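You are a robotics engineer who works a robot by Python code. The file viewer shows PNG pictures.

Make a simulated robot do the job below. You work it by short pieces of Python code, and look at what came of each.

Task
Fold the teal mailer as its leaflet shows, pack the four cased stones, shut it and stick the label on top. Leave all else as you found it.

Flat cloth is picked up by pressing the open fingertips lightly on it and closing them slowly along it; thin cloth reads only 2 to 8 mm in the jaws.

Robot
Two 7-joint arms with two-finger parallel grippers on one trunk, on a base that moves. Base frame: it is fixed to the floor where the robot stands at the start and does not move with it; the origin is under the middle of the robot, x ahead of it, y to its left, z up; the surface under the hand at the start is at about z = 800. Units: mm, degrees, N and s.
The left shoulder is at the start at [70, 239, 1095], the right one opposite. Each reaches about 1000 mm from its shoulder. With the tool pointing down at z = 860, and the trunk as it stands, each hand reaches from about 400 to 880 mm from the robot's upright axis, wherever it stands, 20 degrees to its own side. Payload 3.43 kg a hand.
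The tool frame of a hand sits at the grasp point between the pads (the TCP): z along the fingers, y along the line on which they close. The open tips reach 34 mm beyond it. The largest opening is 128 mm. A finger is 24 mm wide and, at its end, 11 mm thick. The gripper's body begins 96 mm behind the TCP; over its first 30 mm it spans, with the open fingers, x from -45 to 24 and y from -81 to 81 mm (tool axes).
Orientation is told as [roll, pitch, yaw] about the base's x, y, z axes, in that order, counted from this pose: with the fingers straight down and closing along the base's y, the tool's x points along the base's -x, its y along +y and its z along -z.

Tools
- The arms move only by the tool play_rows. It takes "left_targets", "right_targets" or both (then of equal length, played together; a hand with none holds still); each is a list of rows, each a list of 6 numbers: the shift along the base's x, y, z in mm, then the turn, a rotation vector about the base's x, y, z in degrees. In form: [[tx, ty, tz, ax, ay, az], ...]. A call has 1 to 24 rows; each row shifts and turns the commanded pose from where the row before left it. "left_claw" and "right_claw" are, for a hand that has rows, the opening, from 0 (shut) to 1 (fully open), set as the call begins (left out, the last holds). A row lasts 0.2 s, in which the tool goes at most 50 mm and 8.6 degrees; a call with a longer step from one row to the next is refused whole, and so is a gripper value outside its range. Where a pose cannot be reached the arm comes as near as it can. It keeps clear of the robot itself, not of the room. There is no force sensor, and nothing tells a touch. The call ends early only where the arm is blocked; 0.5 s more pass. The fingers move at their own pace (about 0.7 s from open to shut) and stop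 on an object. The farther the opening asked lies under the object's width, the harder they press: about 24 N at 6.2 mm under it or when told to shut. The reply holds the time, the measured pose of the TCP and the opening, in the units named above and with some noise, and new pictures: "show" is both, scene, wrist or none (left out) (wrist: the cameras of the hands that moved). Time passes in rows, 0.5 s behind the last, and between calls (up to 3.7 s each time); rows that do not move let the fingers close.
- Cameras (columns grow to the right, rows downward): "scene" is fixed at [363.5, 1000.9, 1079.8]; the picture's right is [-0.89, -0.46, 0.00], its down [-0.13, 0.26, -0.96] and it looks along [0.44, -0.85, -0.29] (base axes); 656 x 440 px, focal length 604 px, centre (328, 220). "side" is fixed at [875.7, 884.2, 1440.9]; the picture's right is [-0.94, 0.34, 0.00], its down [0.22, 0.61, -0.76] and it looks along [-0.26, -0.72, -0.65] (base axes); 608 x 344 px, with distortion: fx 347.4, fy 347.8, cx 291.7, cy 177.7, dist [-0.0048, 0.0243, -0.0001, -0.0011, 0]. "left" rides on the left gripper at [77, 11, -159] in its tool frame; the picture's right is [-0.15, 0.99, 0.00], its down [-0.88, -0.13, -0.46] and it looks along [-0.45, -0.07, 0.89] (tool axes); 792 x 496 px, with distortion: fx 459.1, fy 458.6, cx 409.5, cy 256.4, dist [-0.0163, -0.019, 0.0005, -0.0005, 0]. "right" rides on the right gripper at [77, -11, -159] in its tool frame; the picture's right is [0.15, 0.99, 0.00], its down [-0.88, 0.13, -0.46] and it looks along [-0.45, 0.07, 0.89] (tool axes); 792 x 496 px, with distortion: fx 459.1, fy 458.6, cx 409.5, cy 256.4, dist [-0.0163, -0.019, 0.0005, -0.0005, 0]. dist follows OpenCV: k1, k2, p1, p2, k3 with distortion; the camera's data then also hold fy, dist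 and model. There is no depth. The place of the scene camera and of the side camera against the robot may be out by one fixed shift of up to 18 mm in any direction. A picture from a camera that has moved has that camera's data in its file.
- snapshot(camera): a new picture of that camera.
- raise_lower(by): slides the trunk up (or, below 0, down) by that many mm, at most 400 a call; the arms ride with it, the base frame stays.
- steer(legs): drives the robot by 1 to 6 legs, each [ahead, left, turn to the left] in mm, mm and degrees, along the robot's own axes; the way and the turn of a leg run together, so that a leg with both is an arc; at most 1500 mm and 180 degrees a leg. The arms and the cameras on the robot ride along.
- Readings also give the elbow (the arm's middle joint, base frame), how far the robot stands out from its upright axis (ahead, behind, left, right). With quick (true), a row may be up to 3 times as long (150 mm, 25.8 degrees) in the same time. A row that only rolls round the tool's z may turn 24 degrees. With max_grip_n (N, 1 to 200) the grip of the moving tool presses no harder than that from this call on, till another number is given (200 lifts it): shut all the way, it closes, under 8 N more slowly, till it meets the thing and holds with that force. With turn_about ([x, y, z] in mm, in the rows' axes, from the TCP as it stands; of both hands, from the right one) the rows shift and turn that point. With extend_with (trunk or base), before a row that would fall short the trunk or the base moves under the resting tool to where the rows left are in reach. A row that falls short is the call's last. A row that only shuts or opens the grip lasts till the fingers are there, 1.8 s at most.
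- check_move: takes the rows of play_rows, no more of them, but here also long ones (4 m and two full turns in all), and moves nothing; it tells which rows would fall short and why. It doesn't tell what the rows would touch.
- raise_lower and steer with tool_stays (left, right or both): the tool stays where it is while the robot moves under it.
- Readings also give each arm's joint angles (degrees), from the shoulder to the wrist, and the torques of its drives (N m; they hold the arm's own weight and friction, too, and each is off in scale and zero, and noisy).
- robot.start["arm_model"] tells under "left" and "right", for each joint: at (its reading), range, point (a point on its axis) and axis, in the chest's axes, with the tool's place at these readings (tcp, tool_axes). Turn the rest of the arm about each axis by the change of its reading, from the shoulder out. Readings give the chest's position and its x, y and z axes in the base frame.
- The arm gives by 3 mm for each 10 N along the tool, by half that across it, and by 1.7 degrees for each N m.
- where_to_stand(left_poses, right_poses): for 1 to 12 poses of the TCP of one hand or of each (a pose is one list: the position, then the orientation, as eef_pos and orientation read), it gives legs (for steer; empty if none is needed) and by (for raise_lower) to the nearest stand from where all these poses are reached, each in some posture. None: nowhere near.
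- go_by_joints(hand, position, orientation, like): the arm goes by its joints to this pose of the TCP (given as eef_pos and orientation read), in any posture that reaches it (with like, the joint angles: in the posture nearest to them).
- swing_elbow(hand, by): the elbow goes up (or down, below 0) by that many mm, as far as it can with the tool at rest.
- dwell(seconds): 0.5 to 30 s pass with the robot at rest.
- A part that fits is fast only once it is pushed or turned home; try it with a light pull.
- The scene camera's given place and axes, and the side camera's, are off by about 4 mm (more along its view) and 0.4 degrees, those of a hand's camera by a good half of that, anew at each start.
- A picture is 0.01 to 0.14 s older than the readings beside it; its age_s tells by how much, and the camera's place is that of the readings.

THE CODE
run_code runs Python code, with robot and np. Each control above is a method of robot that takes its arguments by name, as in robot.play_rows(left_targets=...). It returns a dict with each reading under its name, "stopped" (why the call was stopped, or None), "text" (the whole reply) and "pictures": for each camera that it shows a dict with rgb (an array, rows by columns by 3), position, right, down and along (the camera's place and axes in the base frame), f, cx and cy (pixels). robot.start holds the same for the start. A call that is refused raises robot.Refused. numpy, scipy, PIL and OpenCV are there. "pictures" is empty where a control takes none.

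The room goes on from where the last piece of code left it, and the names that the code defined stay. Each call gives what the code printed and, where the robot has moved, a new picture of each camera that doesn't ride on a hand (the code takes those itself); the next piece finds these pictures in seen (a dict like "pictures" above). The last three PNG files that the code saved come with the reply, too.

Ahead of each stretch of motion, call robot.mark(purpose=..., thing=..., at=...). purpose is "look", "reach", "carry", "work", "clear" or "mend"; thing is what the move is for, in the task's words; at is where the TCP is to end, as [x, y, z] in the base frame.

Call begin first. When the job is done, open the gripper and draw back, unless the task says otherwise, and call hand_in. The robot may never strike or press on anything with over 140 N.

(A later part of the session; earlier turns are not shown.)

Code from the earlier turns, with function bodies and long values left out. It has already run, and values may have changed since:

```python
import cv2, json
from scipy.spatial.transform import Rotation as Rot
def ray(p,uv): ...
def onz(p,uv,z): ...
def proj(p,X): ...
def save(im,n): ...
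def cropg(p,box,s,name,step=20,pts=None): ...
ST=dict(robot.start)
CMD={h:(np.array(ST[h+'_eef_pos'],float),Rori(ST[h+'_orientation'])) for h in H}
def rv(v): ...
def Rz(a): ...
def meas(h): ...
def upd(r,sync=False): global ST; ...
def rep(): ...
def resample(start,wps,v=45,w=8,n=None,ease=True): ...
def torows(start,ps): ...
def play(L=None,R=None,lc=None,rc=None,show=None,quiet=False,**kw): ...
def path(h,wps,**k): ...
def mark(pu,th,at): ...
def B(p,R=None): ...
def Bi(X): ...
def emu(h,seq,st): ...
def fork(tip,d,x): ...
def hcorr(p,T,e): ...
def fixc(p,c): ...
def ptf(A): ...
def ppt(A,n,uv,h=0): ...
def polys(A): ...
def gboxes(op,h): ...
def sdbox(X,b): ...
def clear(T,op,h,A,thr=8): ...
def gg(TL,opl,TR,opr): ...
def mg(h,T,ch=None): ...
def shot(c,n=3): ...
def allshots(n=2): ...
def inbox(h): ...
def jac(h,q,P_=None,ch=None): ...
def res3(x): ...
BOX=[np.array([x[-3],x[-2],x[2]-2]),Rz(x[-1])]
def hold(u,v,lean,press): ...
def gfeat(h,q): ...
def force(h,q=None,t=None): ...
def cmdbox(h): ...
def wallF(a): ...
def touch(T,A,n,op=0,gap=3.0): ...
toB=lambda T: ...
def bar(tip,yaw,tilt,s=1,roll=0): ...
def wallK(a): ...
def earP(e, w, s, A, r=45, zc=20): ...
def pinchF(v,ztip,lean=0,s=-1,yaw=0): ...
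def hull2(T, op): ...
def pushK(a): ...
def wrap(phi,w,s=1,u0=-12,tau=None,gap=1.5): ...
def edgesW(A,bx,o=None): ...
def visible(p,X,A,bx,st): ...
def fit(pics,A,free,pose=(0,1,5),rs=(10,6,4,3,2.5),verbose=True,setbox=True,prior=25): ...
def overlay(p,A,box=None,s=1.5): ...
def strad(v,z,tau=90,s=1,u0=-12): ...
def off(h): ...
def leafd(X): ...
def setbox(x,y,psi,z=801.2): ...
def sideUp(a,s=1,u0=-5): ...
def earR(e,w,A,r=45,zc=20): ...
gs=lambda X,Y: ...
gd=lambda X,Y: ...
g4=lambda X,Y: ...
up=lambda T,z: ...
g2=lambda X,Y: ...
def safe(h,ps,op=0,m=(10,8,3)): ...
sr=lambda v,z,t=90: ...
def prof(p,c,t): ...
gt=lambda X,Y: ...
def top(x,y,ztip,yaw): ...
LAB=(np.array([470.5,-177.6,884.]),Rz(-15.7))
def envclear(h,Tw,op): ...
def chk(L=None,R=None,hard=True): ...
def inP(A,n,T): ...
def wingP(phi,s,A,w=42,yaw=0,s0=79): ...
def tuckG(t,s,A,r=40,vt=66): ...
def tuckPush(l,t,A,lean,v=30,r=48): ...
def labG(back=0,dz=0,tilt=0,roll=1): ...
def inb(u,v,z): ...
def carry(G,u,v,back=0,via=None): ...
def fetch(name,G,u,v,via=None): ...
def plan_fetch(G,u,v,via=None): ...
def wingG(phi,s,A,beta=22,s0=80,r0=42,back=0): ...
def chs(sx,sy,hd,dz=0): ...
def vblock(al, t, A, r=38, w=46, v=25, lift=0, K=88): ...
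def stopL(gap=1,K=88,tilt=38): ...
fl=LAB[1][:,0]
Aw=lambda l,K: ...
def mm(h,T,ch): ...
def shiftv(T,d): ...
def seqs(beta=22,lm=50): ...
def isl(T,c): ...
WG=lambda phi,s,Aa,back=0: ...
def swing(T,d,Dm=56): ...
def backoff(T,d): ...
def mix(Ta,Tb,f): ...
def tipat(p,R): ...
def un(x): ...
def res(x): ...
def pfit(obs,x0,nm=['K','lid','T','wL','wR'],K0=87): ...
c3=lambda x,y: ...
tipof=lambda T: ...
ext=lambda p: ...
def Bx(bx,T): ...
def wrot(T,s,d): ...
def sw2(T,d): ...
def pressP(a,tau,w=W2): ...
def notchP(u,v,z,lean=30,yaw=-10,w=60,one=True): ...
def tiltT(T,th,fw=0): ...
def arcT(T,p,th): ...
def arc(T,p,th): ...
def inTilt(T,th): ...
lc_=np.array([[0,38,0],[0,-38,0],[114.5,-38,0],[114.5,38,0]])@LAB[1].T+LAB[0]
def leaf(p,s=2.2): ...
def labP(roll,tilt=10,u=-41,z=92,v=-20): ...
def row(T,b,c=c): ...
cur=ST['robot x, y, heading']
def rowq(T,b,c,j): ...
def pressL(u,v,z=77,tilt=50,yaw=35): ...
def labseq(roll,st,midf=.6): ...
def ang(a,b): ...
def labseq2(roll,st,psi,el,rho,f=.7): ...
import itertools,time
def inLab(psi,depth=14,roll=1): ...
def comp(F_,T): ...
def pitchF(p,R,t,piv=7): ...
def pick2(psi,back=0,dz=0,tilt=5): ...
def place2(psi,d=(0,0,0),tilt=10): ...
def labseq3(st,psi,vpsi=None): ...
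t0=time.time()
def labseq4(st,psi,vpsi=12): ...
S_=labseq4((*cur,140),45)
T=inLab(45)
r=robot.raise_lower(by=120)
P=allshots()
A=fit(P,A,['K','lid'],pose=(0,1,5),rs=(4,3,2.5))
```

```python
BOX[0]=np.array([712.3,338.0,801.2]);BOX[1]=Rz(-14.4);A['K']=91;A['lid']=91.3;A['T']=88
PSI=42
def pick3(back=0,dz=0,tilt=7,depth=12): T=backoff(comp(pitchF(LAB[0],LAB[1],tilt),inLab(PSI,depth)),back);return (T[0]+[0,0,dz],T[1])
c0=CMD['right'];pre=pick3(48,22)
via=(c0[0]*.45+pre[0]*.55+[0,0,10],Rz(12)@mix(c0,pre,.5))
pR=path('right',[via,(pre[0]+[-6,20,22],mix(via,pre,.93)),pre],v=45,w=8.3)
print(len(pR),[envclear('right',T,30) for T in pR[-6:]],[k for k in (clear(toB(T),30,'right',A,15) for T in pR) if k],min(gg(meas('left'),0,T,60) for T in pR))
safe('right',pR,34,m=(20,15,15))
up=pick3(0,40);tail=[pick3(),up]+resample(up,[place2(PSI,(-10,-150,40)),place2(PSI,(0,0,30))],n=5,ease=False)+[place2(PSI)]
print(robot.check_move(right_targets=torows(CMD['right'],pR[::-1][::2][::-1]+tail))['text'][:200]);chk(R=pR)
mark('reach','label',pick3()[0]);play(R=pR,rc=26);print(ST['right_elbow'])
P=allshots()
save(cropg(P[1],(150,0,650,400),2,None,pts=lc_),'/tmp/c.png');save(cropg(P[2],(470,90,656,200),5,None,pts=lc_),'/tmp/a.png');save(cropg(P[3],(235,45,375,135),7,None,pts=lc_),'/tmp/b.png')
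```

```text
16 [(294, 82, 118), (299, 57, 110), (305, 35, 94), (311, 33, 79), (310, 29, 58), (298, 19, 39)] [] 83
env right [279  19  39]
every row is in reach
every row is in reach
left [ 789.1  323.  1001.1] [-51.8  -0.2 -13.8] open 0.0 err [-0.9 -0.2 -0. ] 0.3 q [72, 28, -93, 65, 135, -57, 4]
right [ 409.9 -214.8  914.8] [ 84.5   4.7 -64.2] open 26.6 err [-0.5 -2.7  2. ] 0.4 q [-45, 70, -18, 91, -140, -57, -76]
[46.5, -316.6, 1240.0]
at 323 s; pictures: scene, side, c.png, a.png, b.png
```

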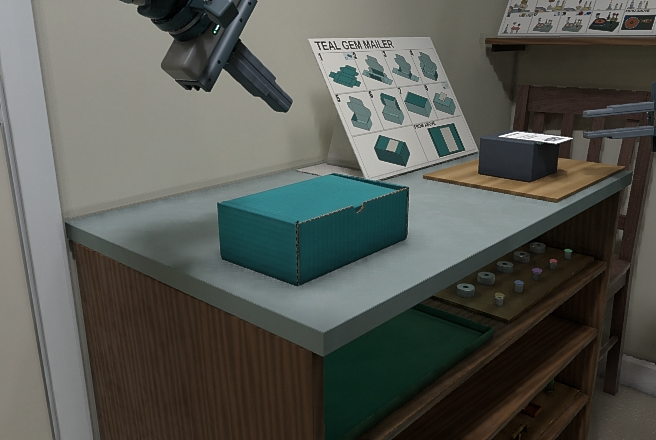

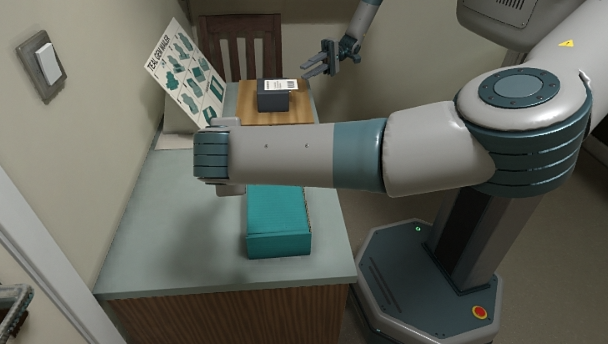

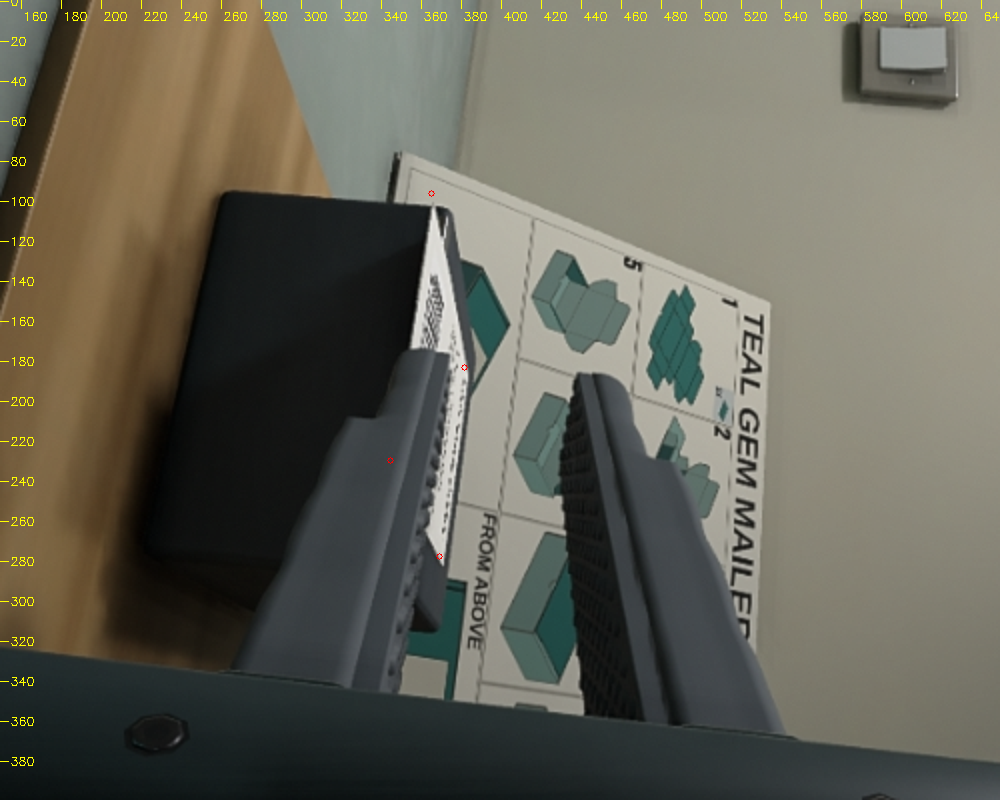

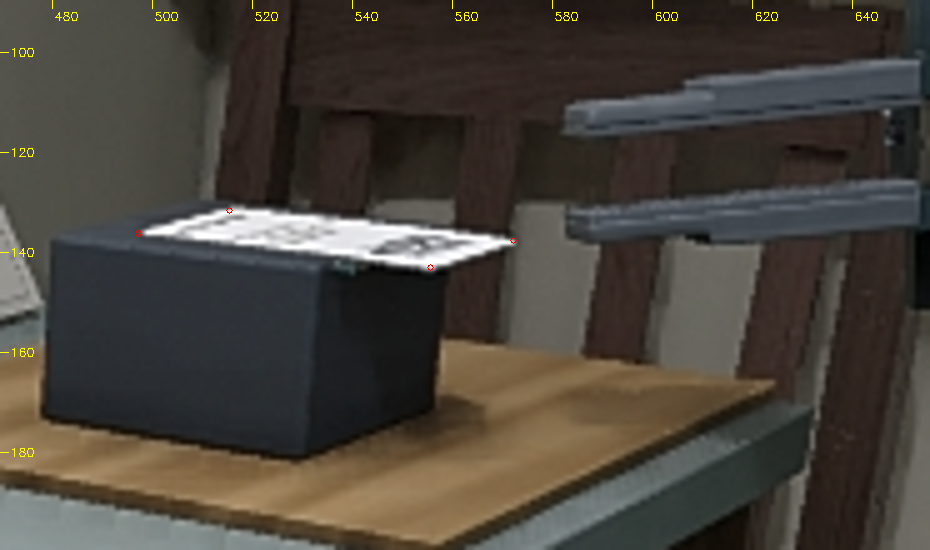

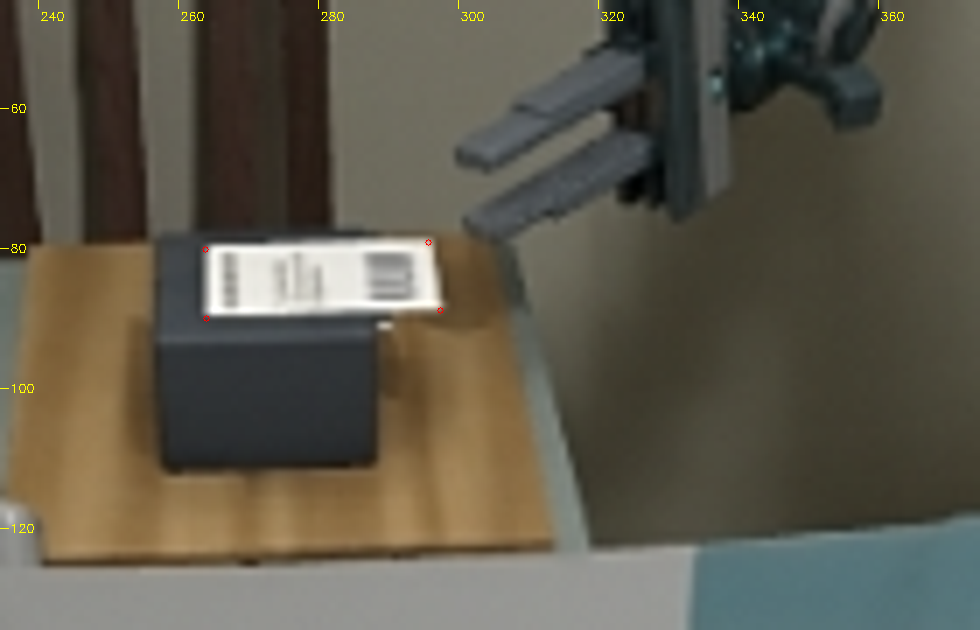

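```python
cmp_=np.array([0.5,2.3,-1.5])
p=[pick3(b,dz) for b,dz in ((45,12),(39,2),(28,0),(14,0),(4,0),(0,0))];p=[(T[0]+cmp_,T[1]) for T in p]
print([envclear('right',T,26) for T in p]);chk(R=p)
mark('reach','label',p[-1][0]);play(R=p)
m=meas('right');print('tip in label frame',((m[0]+34*m[1][:,2]-LAB[0])@LAB[1]).round(1))
P=allshots()
save(cropg(P[1],(250,50,550,350),3,None,pts=lc_),'/tmp/c.png');save(cropg(P[2],(470,90,656,200),5,None),'/tmp/a.png');save(cropg(P[3],(235,45,375,135),7,None),'/tmp/b.png')
```

```text
[(293, 15, 27), (286, 14, 17), (278, 10, 14), (267, 9, 13), (260, 8, 12), (257, 5, 11)]
every row is in reach
left [ 789.1  322.9 1001.2] [-51.8  -0.2 -13.8] open 0.0 err [-0.9 -0.3  0.1] 0.3 q [72, 28, -93, 65, 135, -57, 4]
right [ 452.5 -189.9  883.7] [ 84.8   4.8 -64.1] open 26.6 err [-1.2 -1.4 -1.3] 0.2 q [-33, 65, -24, 88, -145, -51, -73]
tip in label frame [11.1  6.  -3.4]
at 324 s; pictures: scene, side, c.png, a.png, b.png
```

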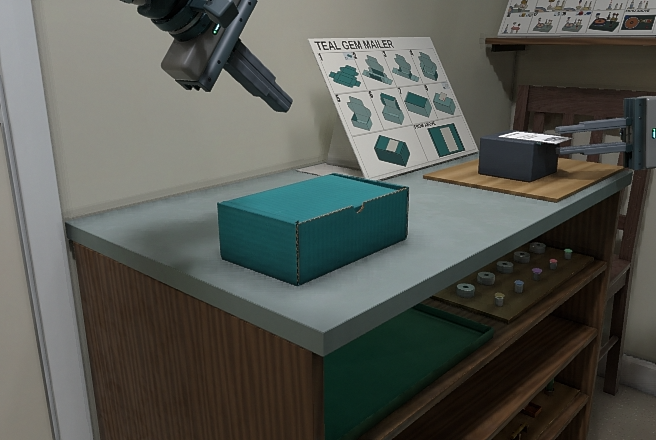

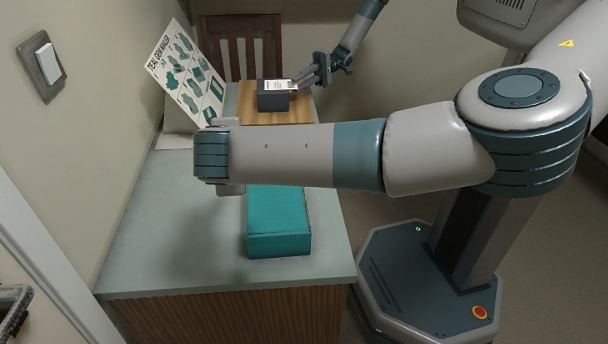

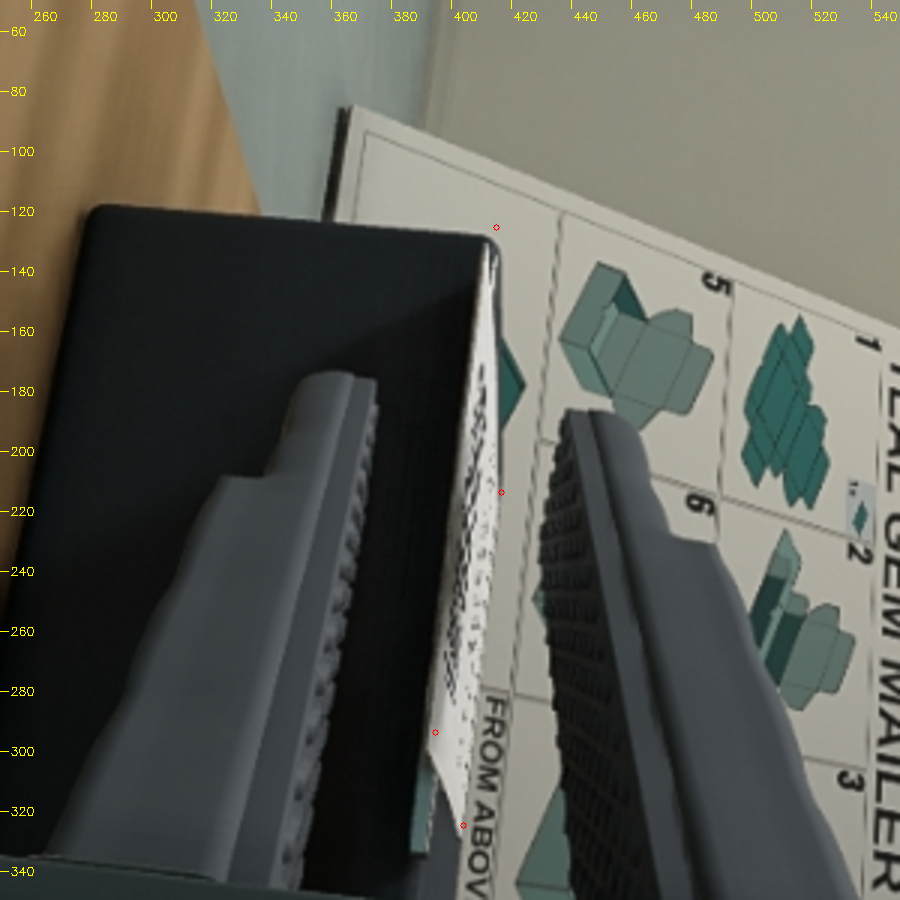

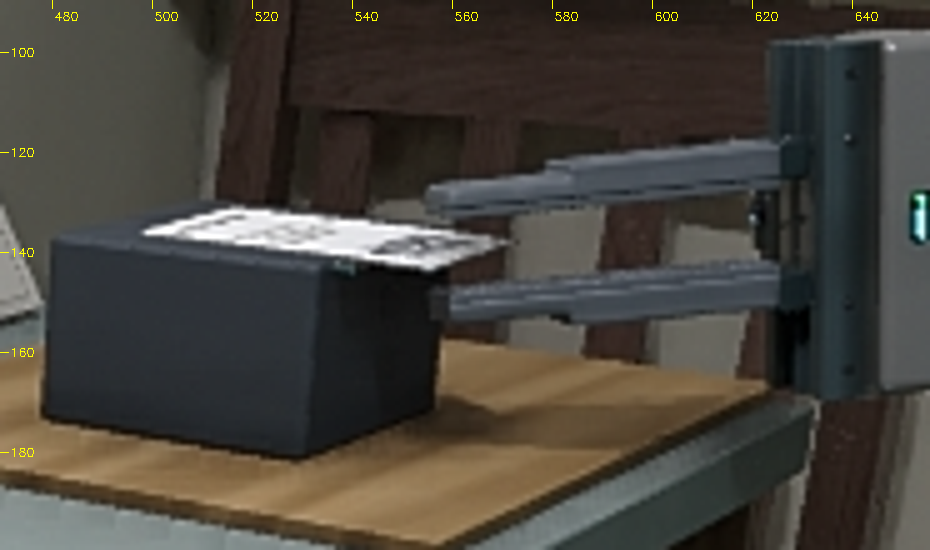

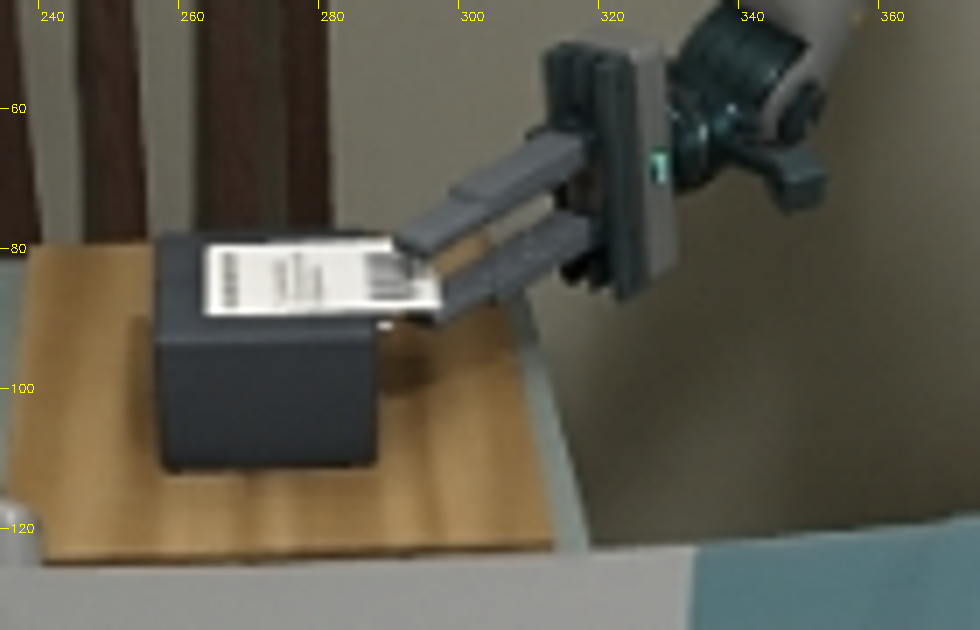

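```python
c=CMD['right'];G=(c[0]+fl*2+[0,0,4.5],c[1])
mark('reach','label',G[0]);play(R=[G],quiet=True);play(R=[G],rc=0)
m=meas('right');LABT=((LAB[0]-m[0])@m[1],m[1].T@LAB[1]);print('tip in label frame',((m[0]+34*m[1][:,2]-LAB[0])@LAB[1]).round(1))
P=allshots();P_g=P
save(cropg(P[1],(250,50,550,350),3,None),'/tmp/c.png');save(cropg(P[2],(470,90,656,200),5,None),'/tmp/a.png');save(cropg(P[3],(235,45,375,135),7,None),'/tmp/b.png')
```

```text
left [ 789.   323.1 1001.3] [-51.8  -0.2 -13.8] open 0.0 err [-1.  -0.1  0.2] 0.3 q [72, 28, -93, 65, 135, -57, 4]
right [ 453.5 -190.8  890.1] [ 84.7   4.8 -64.1] open 0.2 err [-2.1 -1.8  0.6] 0.2 q [-33, 65, -23, 89, -145, -50, -74]
tip in label frame [12.3  5.4  3. ]
at 326 s; pictures: scene, side, c.png, a.png, b.png
```

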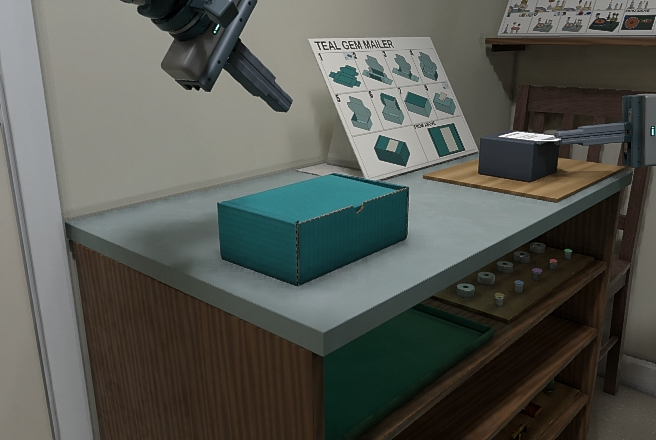

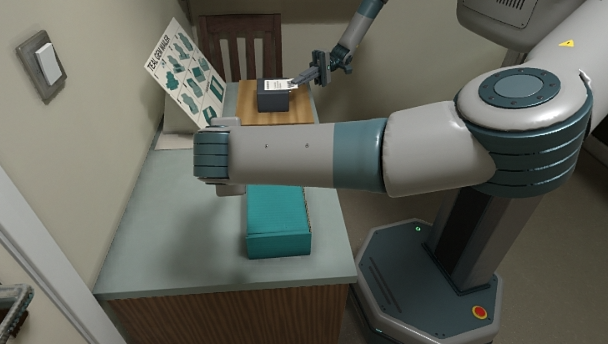

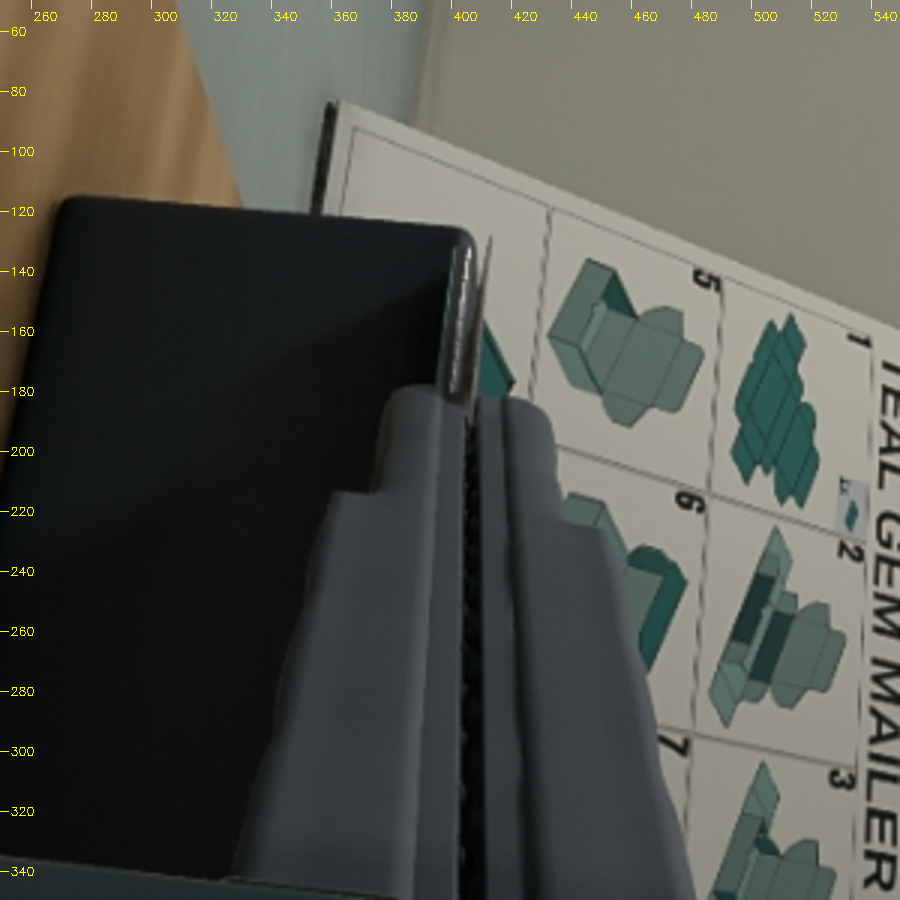

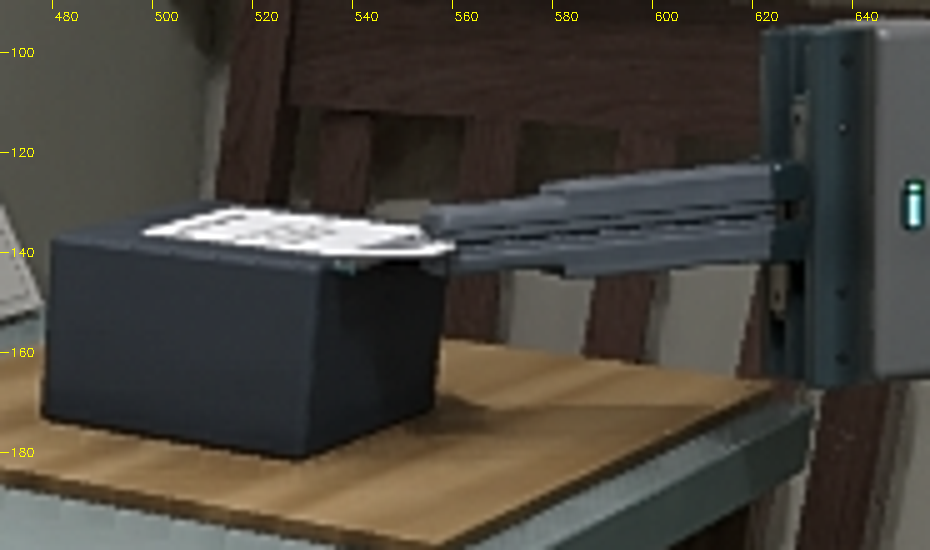

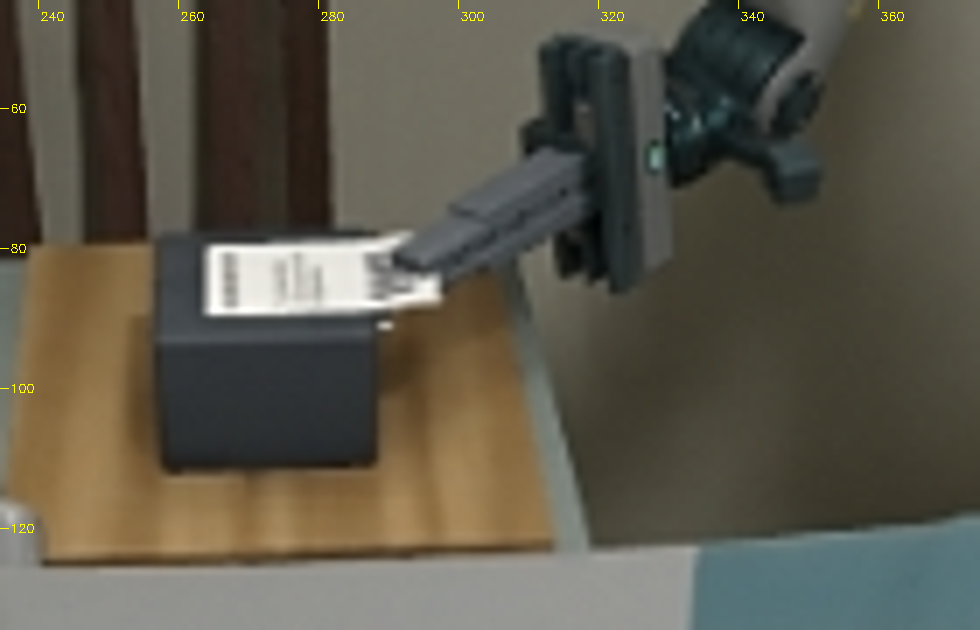

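```python
tp=tipof(G);wy=LAB[1][:,1]
def peel(dx,dz,dt): Q=rv(wy*dt);return (tp+Q@(G[0]-tp)+fl*dx+[0,0,dz],Q@G[1])
p=[peel(*a) for a in ((1,6,1),(3,17,3),(7,31,5),(12,45,6),(16,57,6),(18,64,6))]
print([envclear('right',T,0) for T in p]);chk(R=p)
mark('carry','label',p[-1][0]);play(R=p);print(force('right')[0])
P=allshots()
save(cropg(P[1],(200,50,560,370),2.5,None),'/tmp/c.png');save(cropg(P[2],(460,50,656,200),5,None),'/tmp/a.png');save(cropg(P[3],(235,25,375,135),7,None),'/tmp/b.png')
```

```text
[(259, -1, 23), (260, 5, 38), (262, 19, 55), (263, 33, 71), (265, 45, 83), (267, 52, 90)]
every row is in reach
left [ 789.   322.9 1001.1] [-51.8  -0.2 -13.8] open 0.0 err [-1.  -0.3 -0. ] 0.3 q [72, 28, -93, 65, 135, -56, 4]
right [ 472.2 -196.4  954.7] [ 80.1   9.1 -64.8] open 0.2 err [-1.2 -2.4 -1.4] 0.6 q [-47, 78, -14, 101, -130, -46, -76]
[ 0.2 -0.1  0.2]
at 327 s; pictures: scene, side, c.png, a.png, b.png
```

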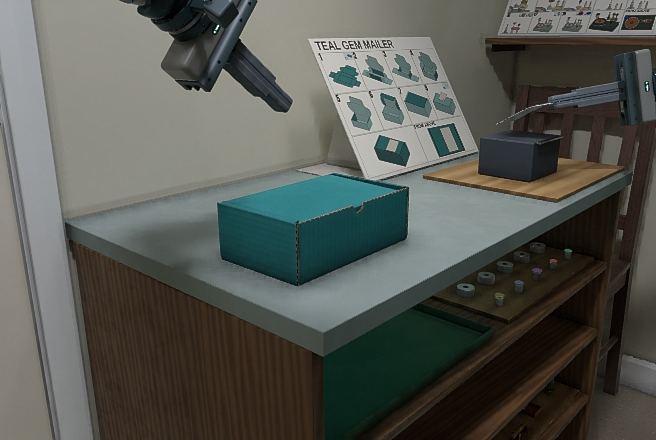

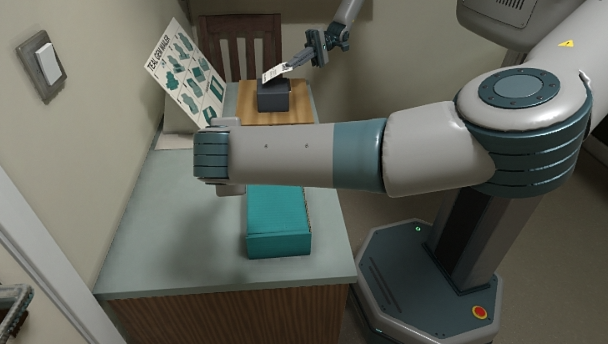

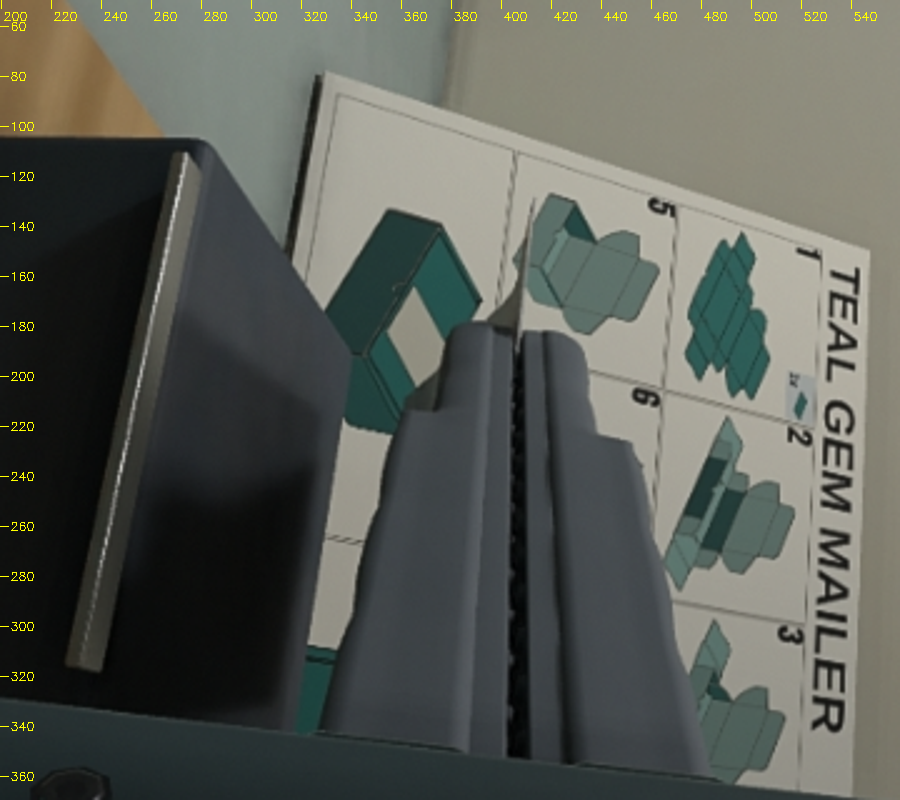

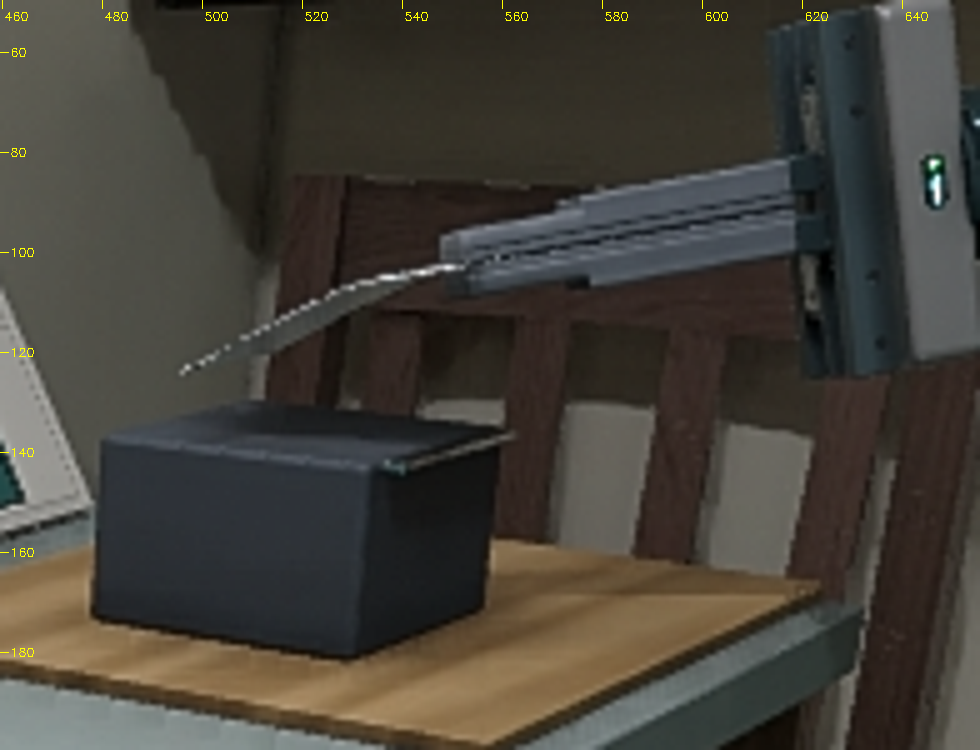

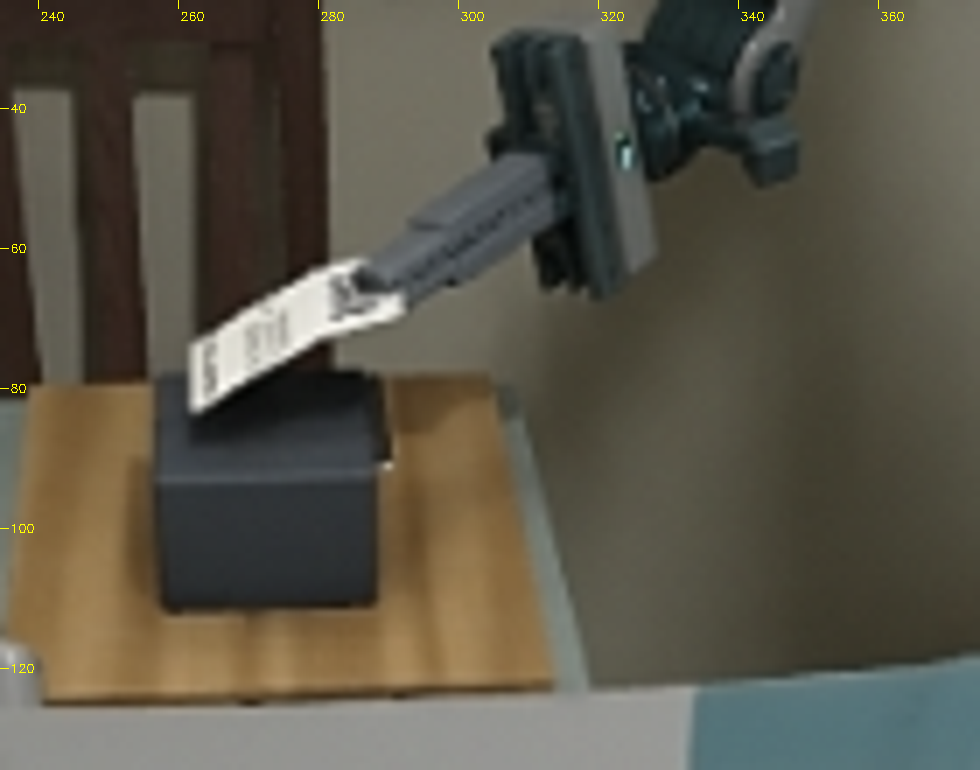

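```python
TL_in=inLab(PSI,12.3)
def place3(u,v,z,tilt,yaw=0): return B(*comp((np.array([u,v,z],float),Rz(yaw)@rv(np.array([0,tilt,0.]))),TL_in))
hov=place3(-53,-20,128,5)
c=CMD['right']
pR=path('right',[(c[0]+[14,60,4],mix(c,hov,.3)),place3(-58,-170,140,5),place3(-54,-50,134,5),hov],v=42,w=8)
print(len(pR),np.array([envclear('right',T,0) for T in pR]).min(0),[k for k in (clear(toB(T),0,'right',A,15) for T in pR) if k],min(gg(meas('left'),0,T,0) for T in pR))
print(robot.check_move(right_targets=torows(c,pR+[place3(-56,-20,88,9),backoff(place3(-56,-20,95,9),40)]))['text'][:200]);chk(R=pR)
mark('carry','label',place3(-56,-20,88,9)[0]);play(R=pR)
P=allshots()
save(P[0]['rgb'],'/tmp/c.png');save(cropg(P[2],(270,100,470,240),5,None,step=10),'/tmp/a.png');save(cropg(P[3],(220,120,360,270),6,None),'/tmp/b.png')
```

```text
14 [252  54  54] [] 104
every row is in reach
every row is in reach
left [ 790.8  323.  1002.9] [-51.9  -0.1 -13.8] open 0.0 err [ 0.8 -0.2  1.8] 0.2 q [73, 28, -93, 66, 135, -56, 5]
right [638.1 314.7 928.5] [ 86.2   3.3 -62.6] open 0.2 err [-1.1 -3.6 -1.8] 0.1 q [-11, 0, -24, 106, -144, 12, -127]
at 331 s; pictures: scene, side, c.png, a.png, b.png
```

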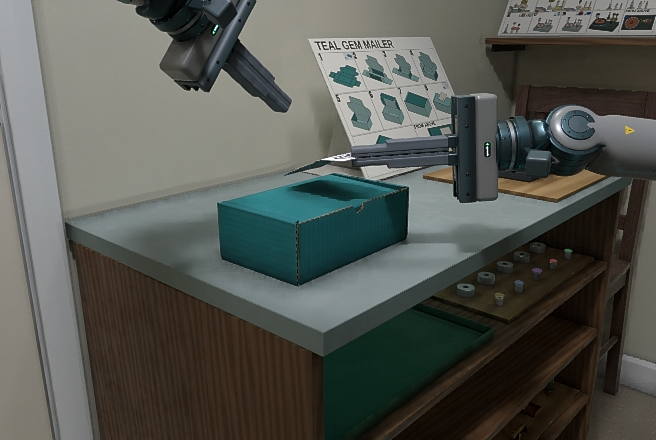

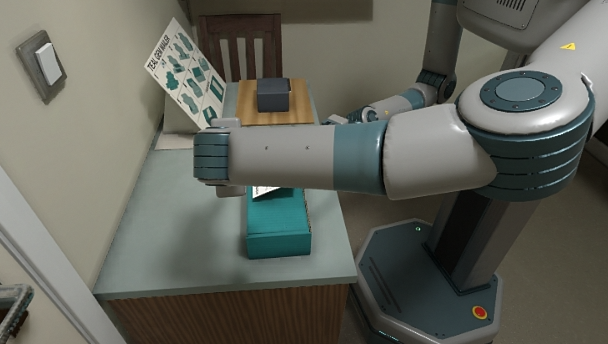

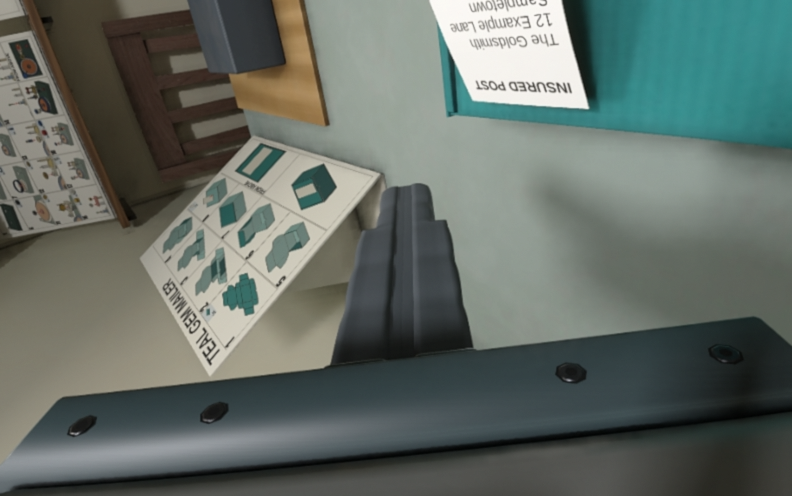

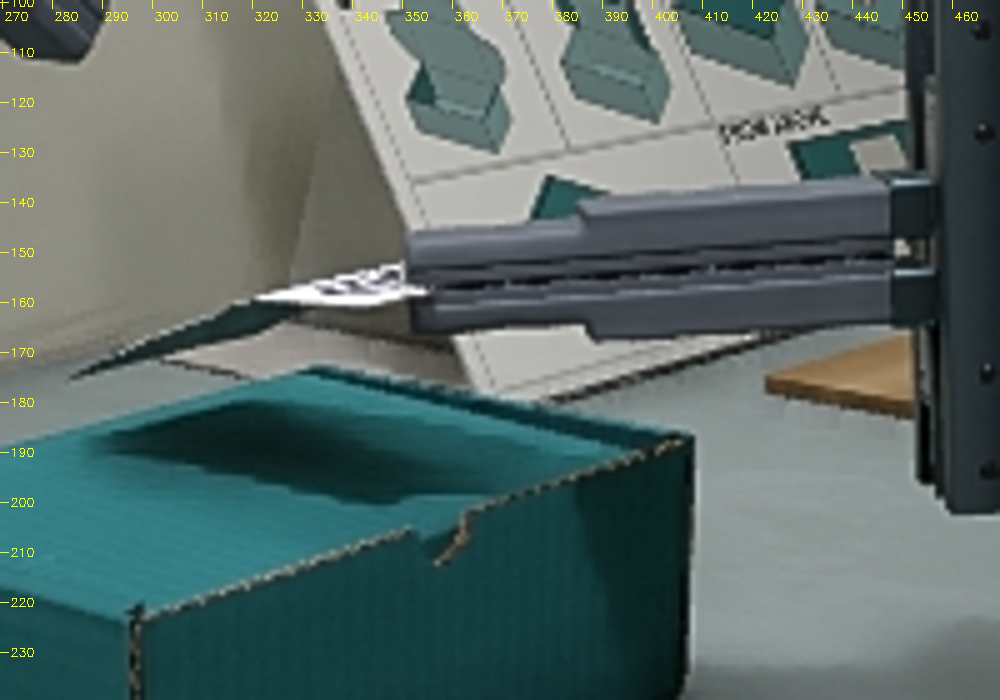

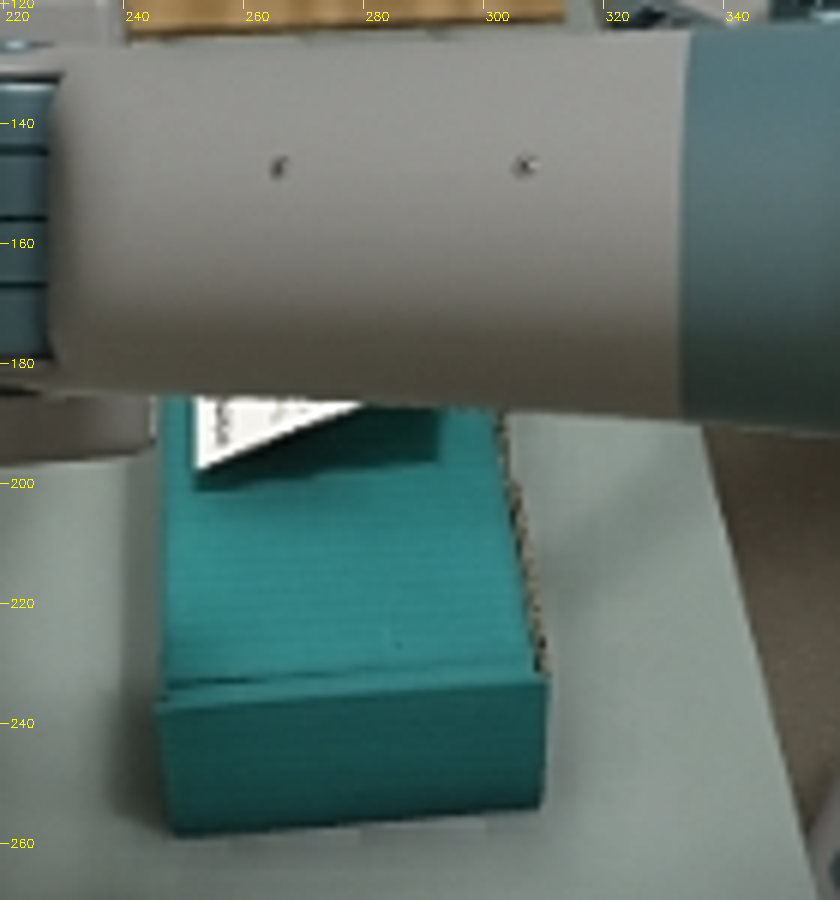

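```python
save(cropg(P[0],(420,0,640,140),4.5,None,step=10),'/tmp/c.png')
def tr(obs):
    M=np.zeros((3,3));b=np.zeros(3)
    for i,q in obs:
        o,d=ray(P[i],q);d=d/np.linalg.norm(d);Pm=(np.eye(3)-np.outer(d,d))*(3 if i<2 else 1);M+=Pm;b+=Pm@o
    x=np.linalg.solve(M,b);return Bi(x).round(1),[ (proj(P[i],x[None])[0]-q).round(1).tolist() for i,q in obs]
FLc=tr([(0,(589.5,109.3)),(2,(283,175.3)),(3,(252.2,197.8))]);print('far left',FLc)
print('far right',Bi(onz(P[0],(472.5,101),801.2+FLc[0][2])).round(1))
print('box top back right',tr([(0,(447,116.5)),(2,(331.5,172.7))]),Bi(onz(P[0],(447,116.5),801.2+76)).round(1))
print('back edge',[Bi(onz(P[0],q,801.2+76)).round(1) for q in ((470,116),(600,129),(790,148.5))])
print('front left top',tr([(2,(296.5,223.5)),(3,(311,232.3))]),'back left top',tr([(2,(216.7,202.3)),(3,(245.7,238))]))
m=inbox('right');Fm=(m[0]-m[1]@TL_in[1].T@TL_in[0],m[1]@TL_in[1].T);print('near edge centre by hand',Fm[0].round(1),Rot.from_matrix(Fm[1]).as_euler('xyz',degrees=True).round(1))
print('near left',proj(P[2],np.array([BOX[0]+BOX[1]@(Fm[0]+Fm[1]@[0,38,0])])))
```

```text
far left (array([51.2, 12.1, 93.2]), [[-0.8, 0.1], [-1.0, 0.6], [0.4, -0.2]])
far right [ 50.9 -64.1  93.2]
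box top back right (array([  67.2, -107.8,   75.5]), [[0.6, 0.3], [0.8, -0.6]]) [  66.8 -107.8   76. ]
back edge [array([ 64.9, -85.1,  76. ]), array([64.9,  7.9, 76. ]), array([64.3, 88.5, 76. ])]
front left top (array([-67.8, 107.6,  74.4]), [[-0.0, 0.0], [0.0, -0.0]]) back left top (array([ 67.3, 109.9,  74.6]), [[-0.2, 0.1], [0.0, -0.1]])
near edge centre by hand [-53.1 -23.8 126.1] [-0.1  5.  -0.1]
near left [[341.3 162. ]]
at 331 s; pictures: c.png
```

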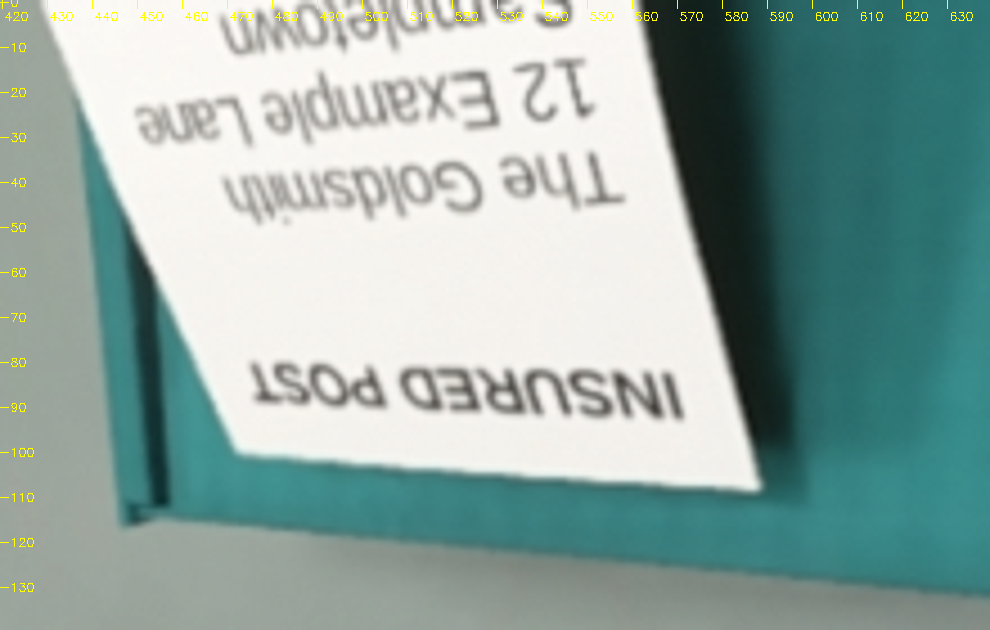

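```python
pR=[place3(*a) for a in ((-50,-16,123,5),(-47.3,-13.3,116,5),(-47,-13,110.5,5),(-48.8,-13,104,6),(-50.4,-13,98,7),(-51.3,-13,94,8),(-51.6,-13,92.5,8))]
Lp=lambda u,v,z: bar((u,v,z),0,38,1)
pL=path('left',[B(*Lp(43,-25,108))],n=len(pR))
print([k for k in (clear(toB(T),0,'right',A,8) for T in pR) if k],[k for k in (clear(toB(T),0,'left',A,8) for T in pL+[B(*Lp(43,-25,80))]) if k],min(gg(a,0,b,10) for a,b in zip(pL+[B(*Lp(43,-25,80))],pR+[pR[-1]])))
chk(L=pL,R=pR);mark('carry','label',pR[-1][0]);play(L=pL,R=pR)
P=allshots()
save(P[0]['rgb'],'/tmp/c.png');save(cropg(P[2],(230,100,470,250),4,None,step=10),'/tmp/a.png');save(cropg(P[3],(220,120,360,270),6,None),'/tmp/b.png')
```

```text
[{'f:F': 6.1}, {'f:F': 4.7, 'f:lid': 8.0}] [{'f:lid': -2.1}] 60
every row is in reach
left [756.5 328.6 930.2] [-51.9   0.  -14.3] open 0.0 err [ 2.1 -0.4  0.1] 0.1 q [66, 28, -94, 67, 134, -52, 0]
right [640.4 323.1 895.7] [ 84.2   5.3 -62.7] open 0.2 err [-2.  -1.7  0.2] 0.2 q [-10, 1, -25, 101, -142, 10, -126]
at 333 s; pictures: scene, side, c.png, a.png, b.png
```

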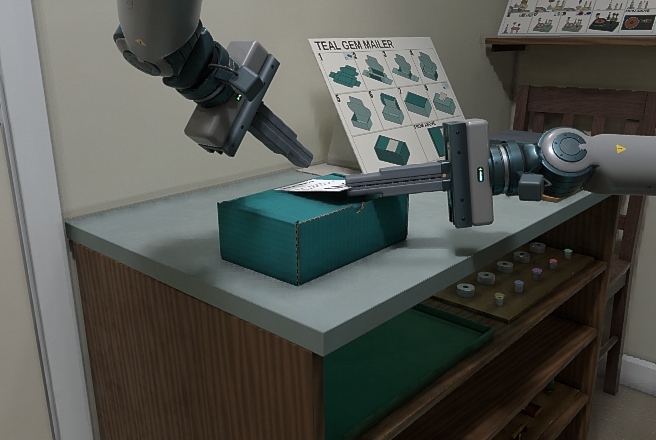

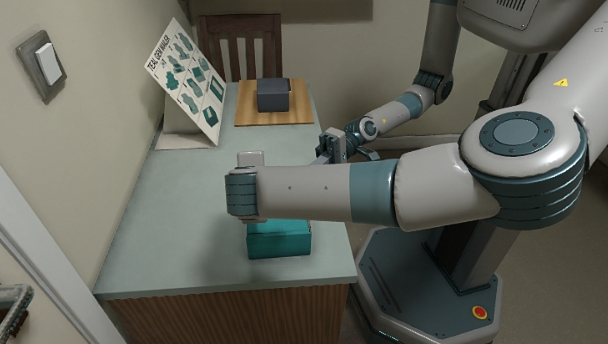

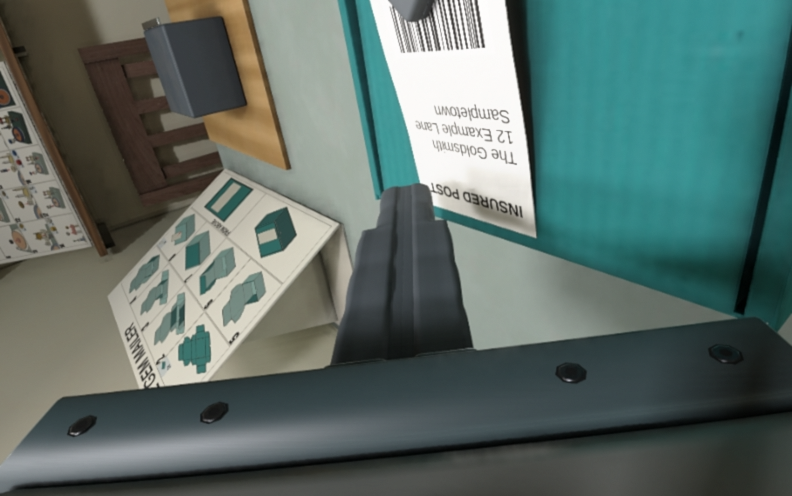

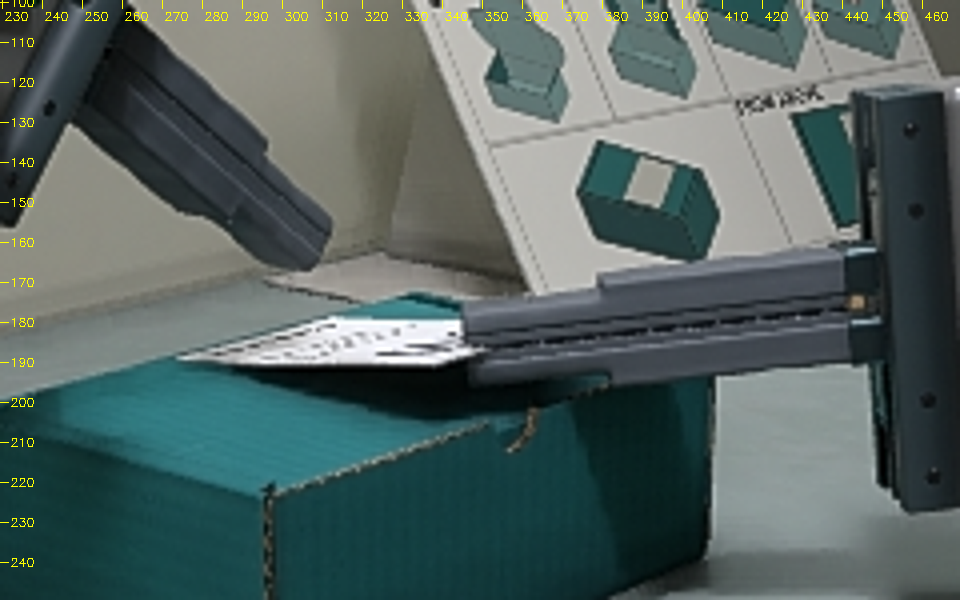

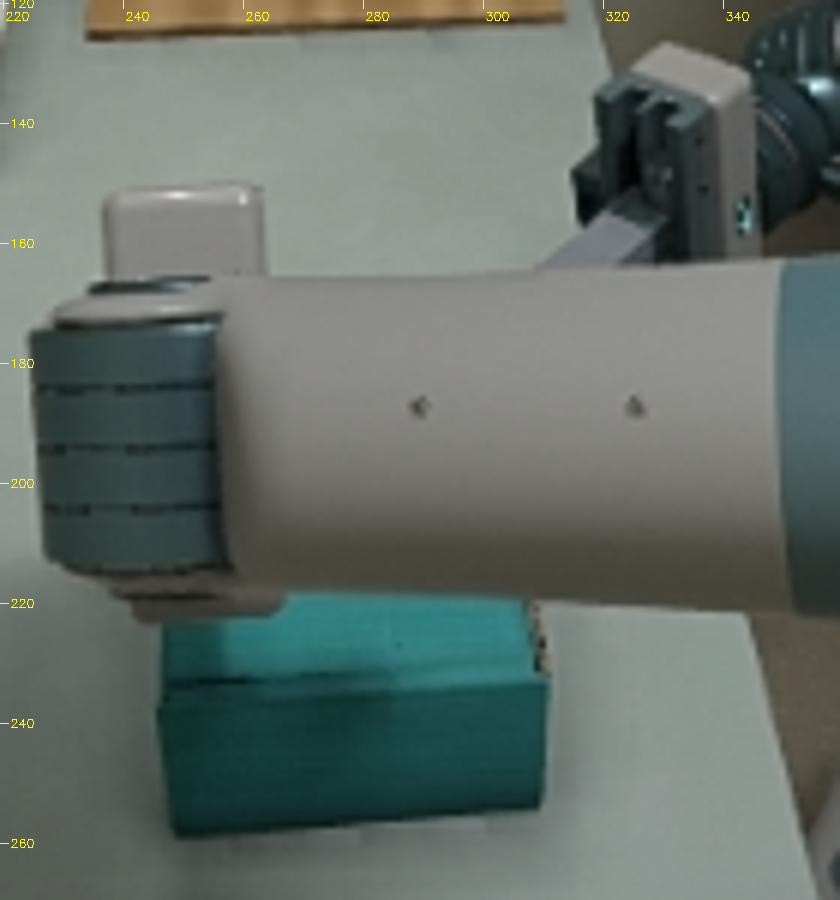

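```python
def orthoB(p,z,s=4):
    us=np.arange(90,-90,-1/s);vs=np.arange(125,-125,-1/s);U,V=np.meshgrid(us,vs,indexing='ij');Z=z(U) if callable(z) else np.full_like(U,z)
    X=np.stack([U,V,Z],-1).reshape(-1,3)@BOX[1].T+BOX[0];q=proj(p,X).reshape(*U.shape,2).astype('f4');im=cv2.remap(p['rgb'],q[...,0],q[...,1],cv2.INTER_CUBIC)
    for u in range(-80,81,20): r=int((90-u)*s);cv2.line(im,(0,r),(12,r),(255,255,0),1);cv2.putText(im,str(u),(14,r+4),0,.45,(255,255,0),1)
    for v in range(-120,121,20): c=int((125-v)*s);cv2.line(im,(c,0),(c,12),(255,255,0),1);cv2.putText(im,str(v),(c-10,26),0,.45,(255,255,0),1)
    for (a,b) in (((57,19),(57,-57)),((57,19),(-57,19)),((57,-57),(-57,-57)),((-57,19),(-57,-57))): cv2.line(im,(int((125-a[1])*s),int((90-a[0])*s)),(int((125-b[1])*s),int((90-b[0])*s)),(255,0,0),1)
    return im
zl=lambda U:75.8-(65-U)*0.035
save(orthoB(P[0],zl),'/tmp/c.png')
print(tr([(0,(537,237.3)),(2,(273.3,189))]),Bi(onz(P[0],(537,237.3),801.2+75.6)).round(1),[Bi(onz(P[0],q,801.2+76)).round(1) for q in ((560,255),(700,304),(460,222))],'near left',Bi(onz(P[2],(338,191.3),801.2+92.5)).round(1))
```

```text
(array([55. , 24. , 77.3]), [[0.5, 0.4], [0.6, -0.1]]) [55.9 22.4 75.6] [array([60.5, 34.3, 76. ]), array([61.4, 88.6, 76. ]), array([ 60.6, -25.5,  76. ])] near left [-56.5  24.3  92.5]
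at 333 s; pictures: c.png
```

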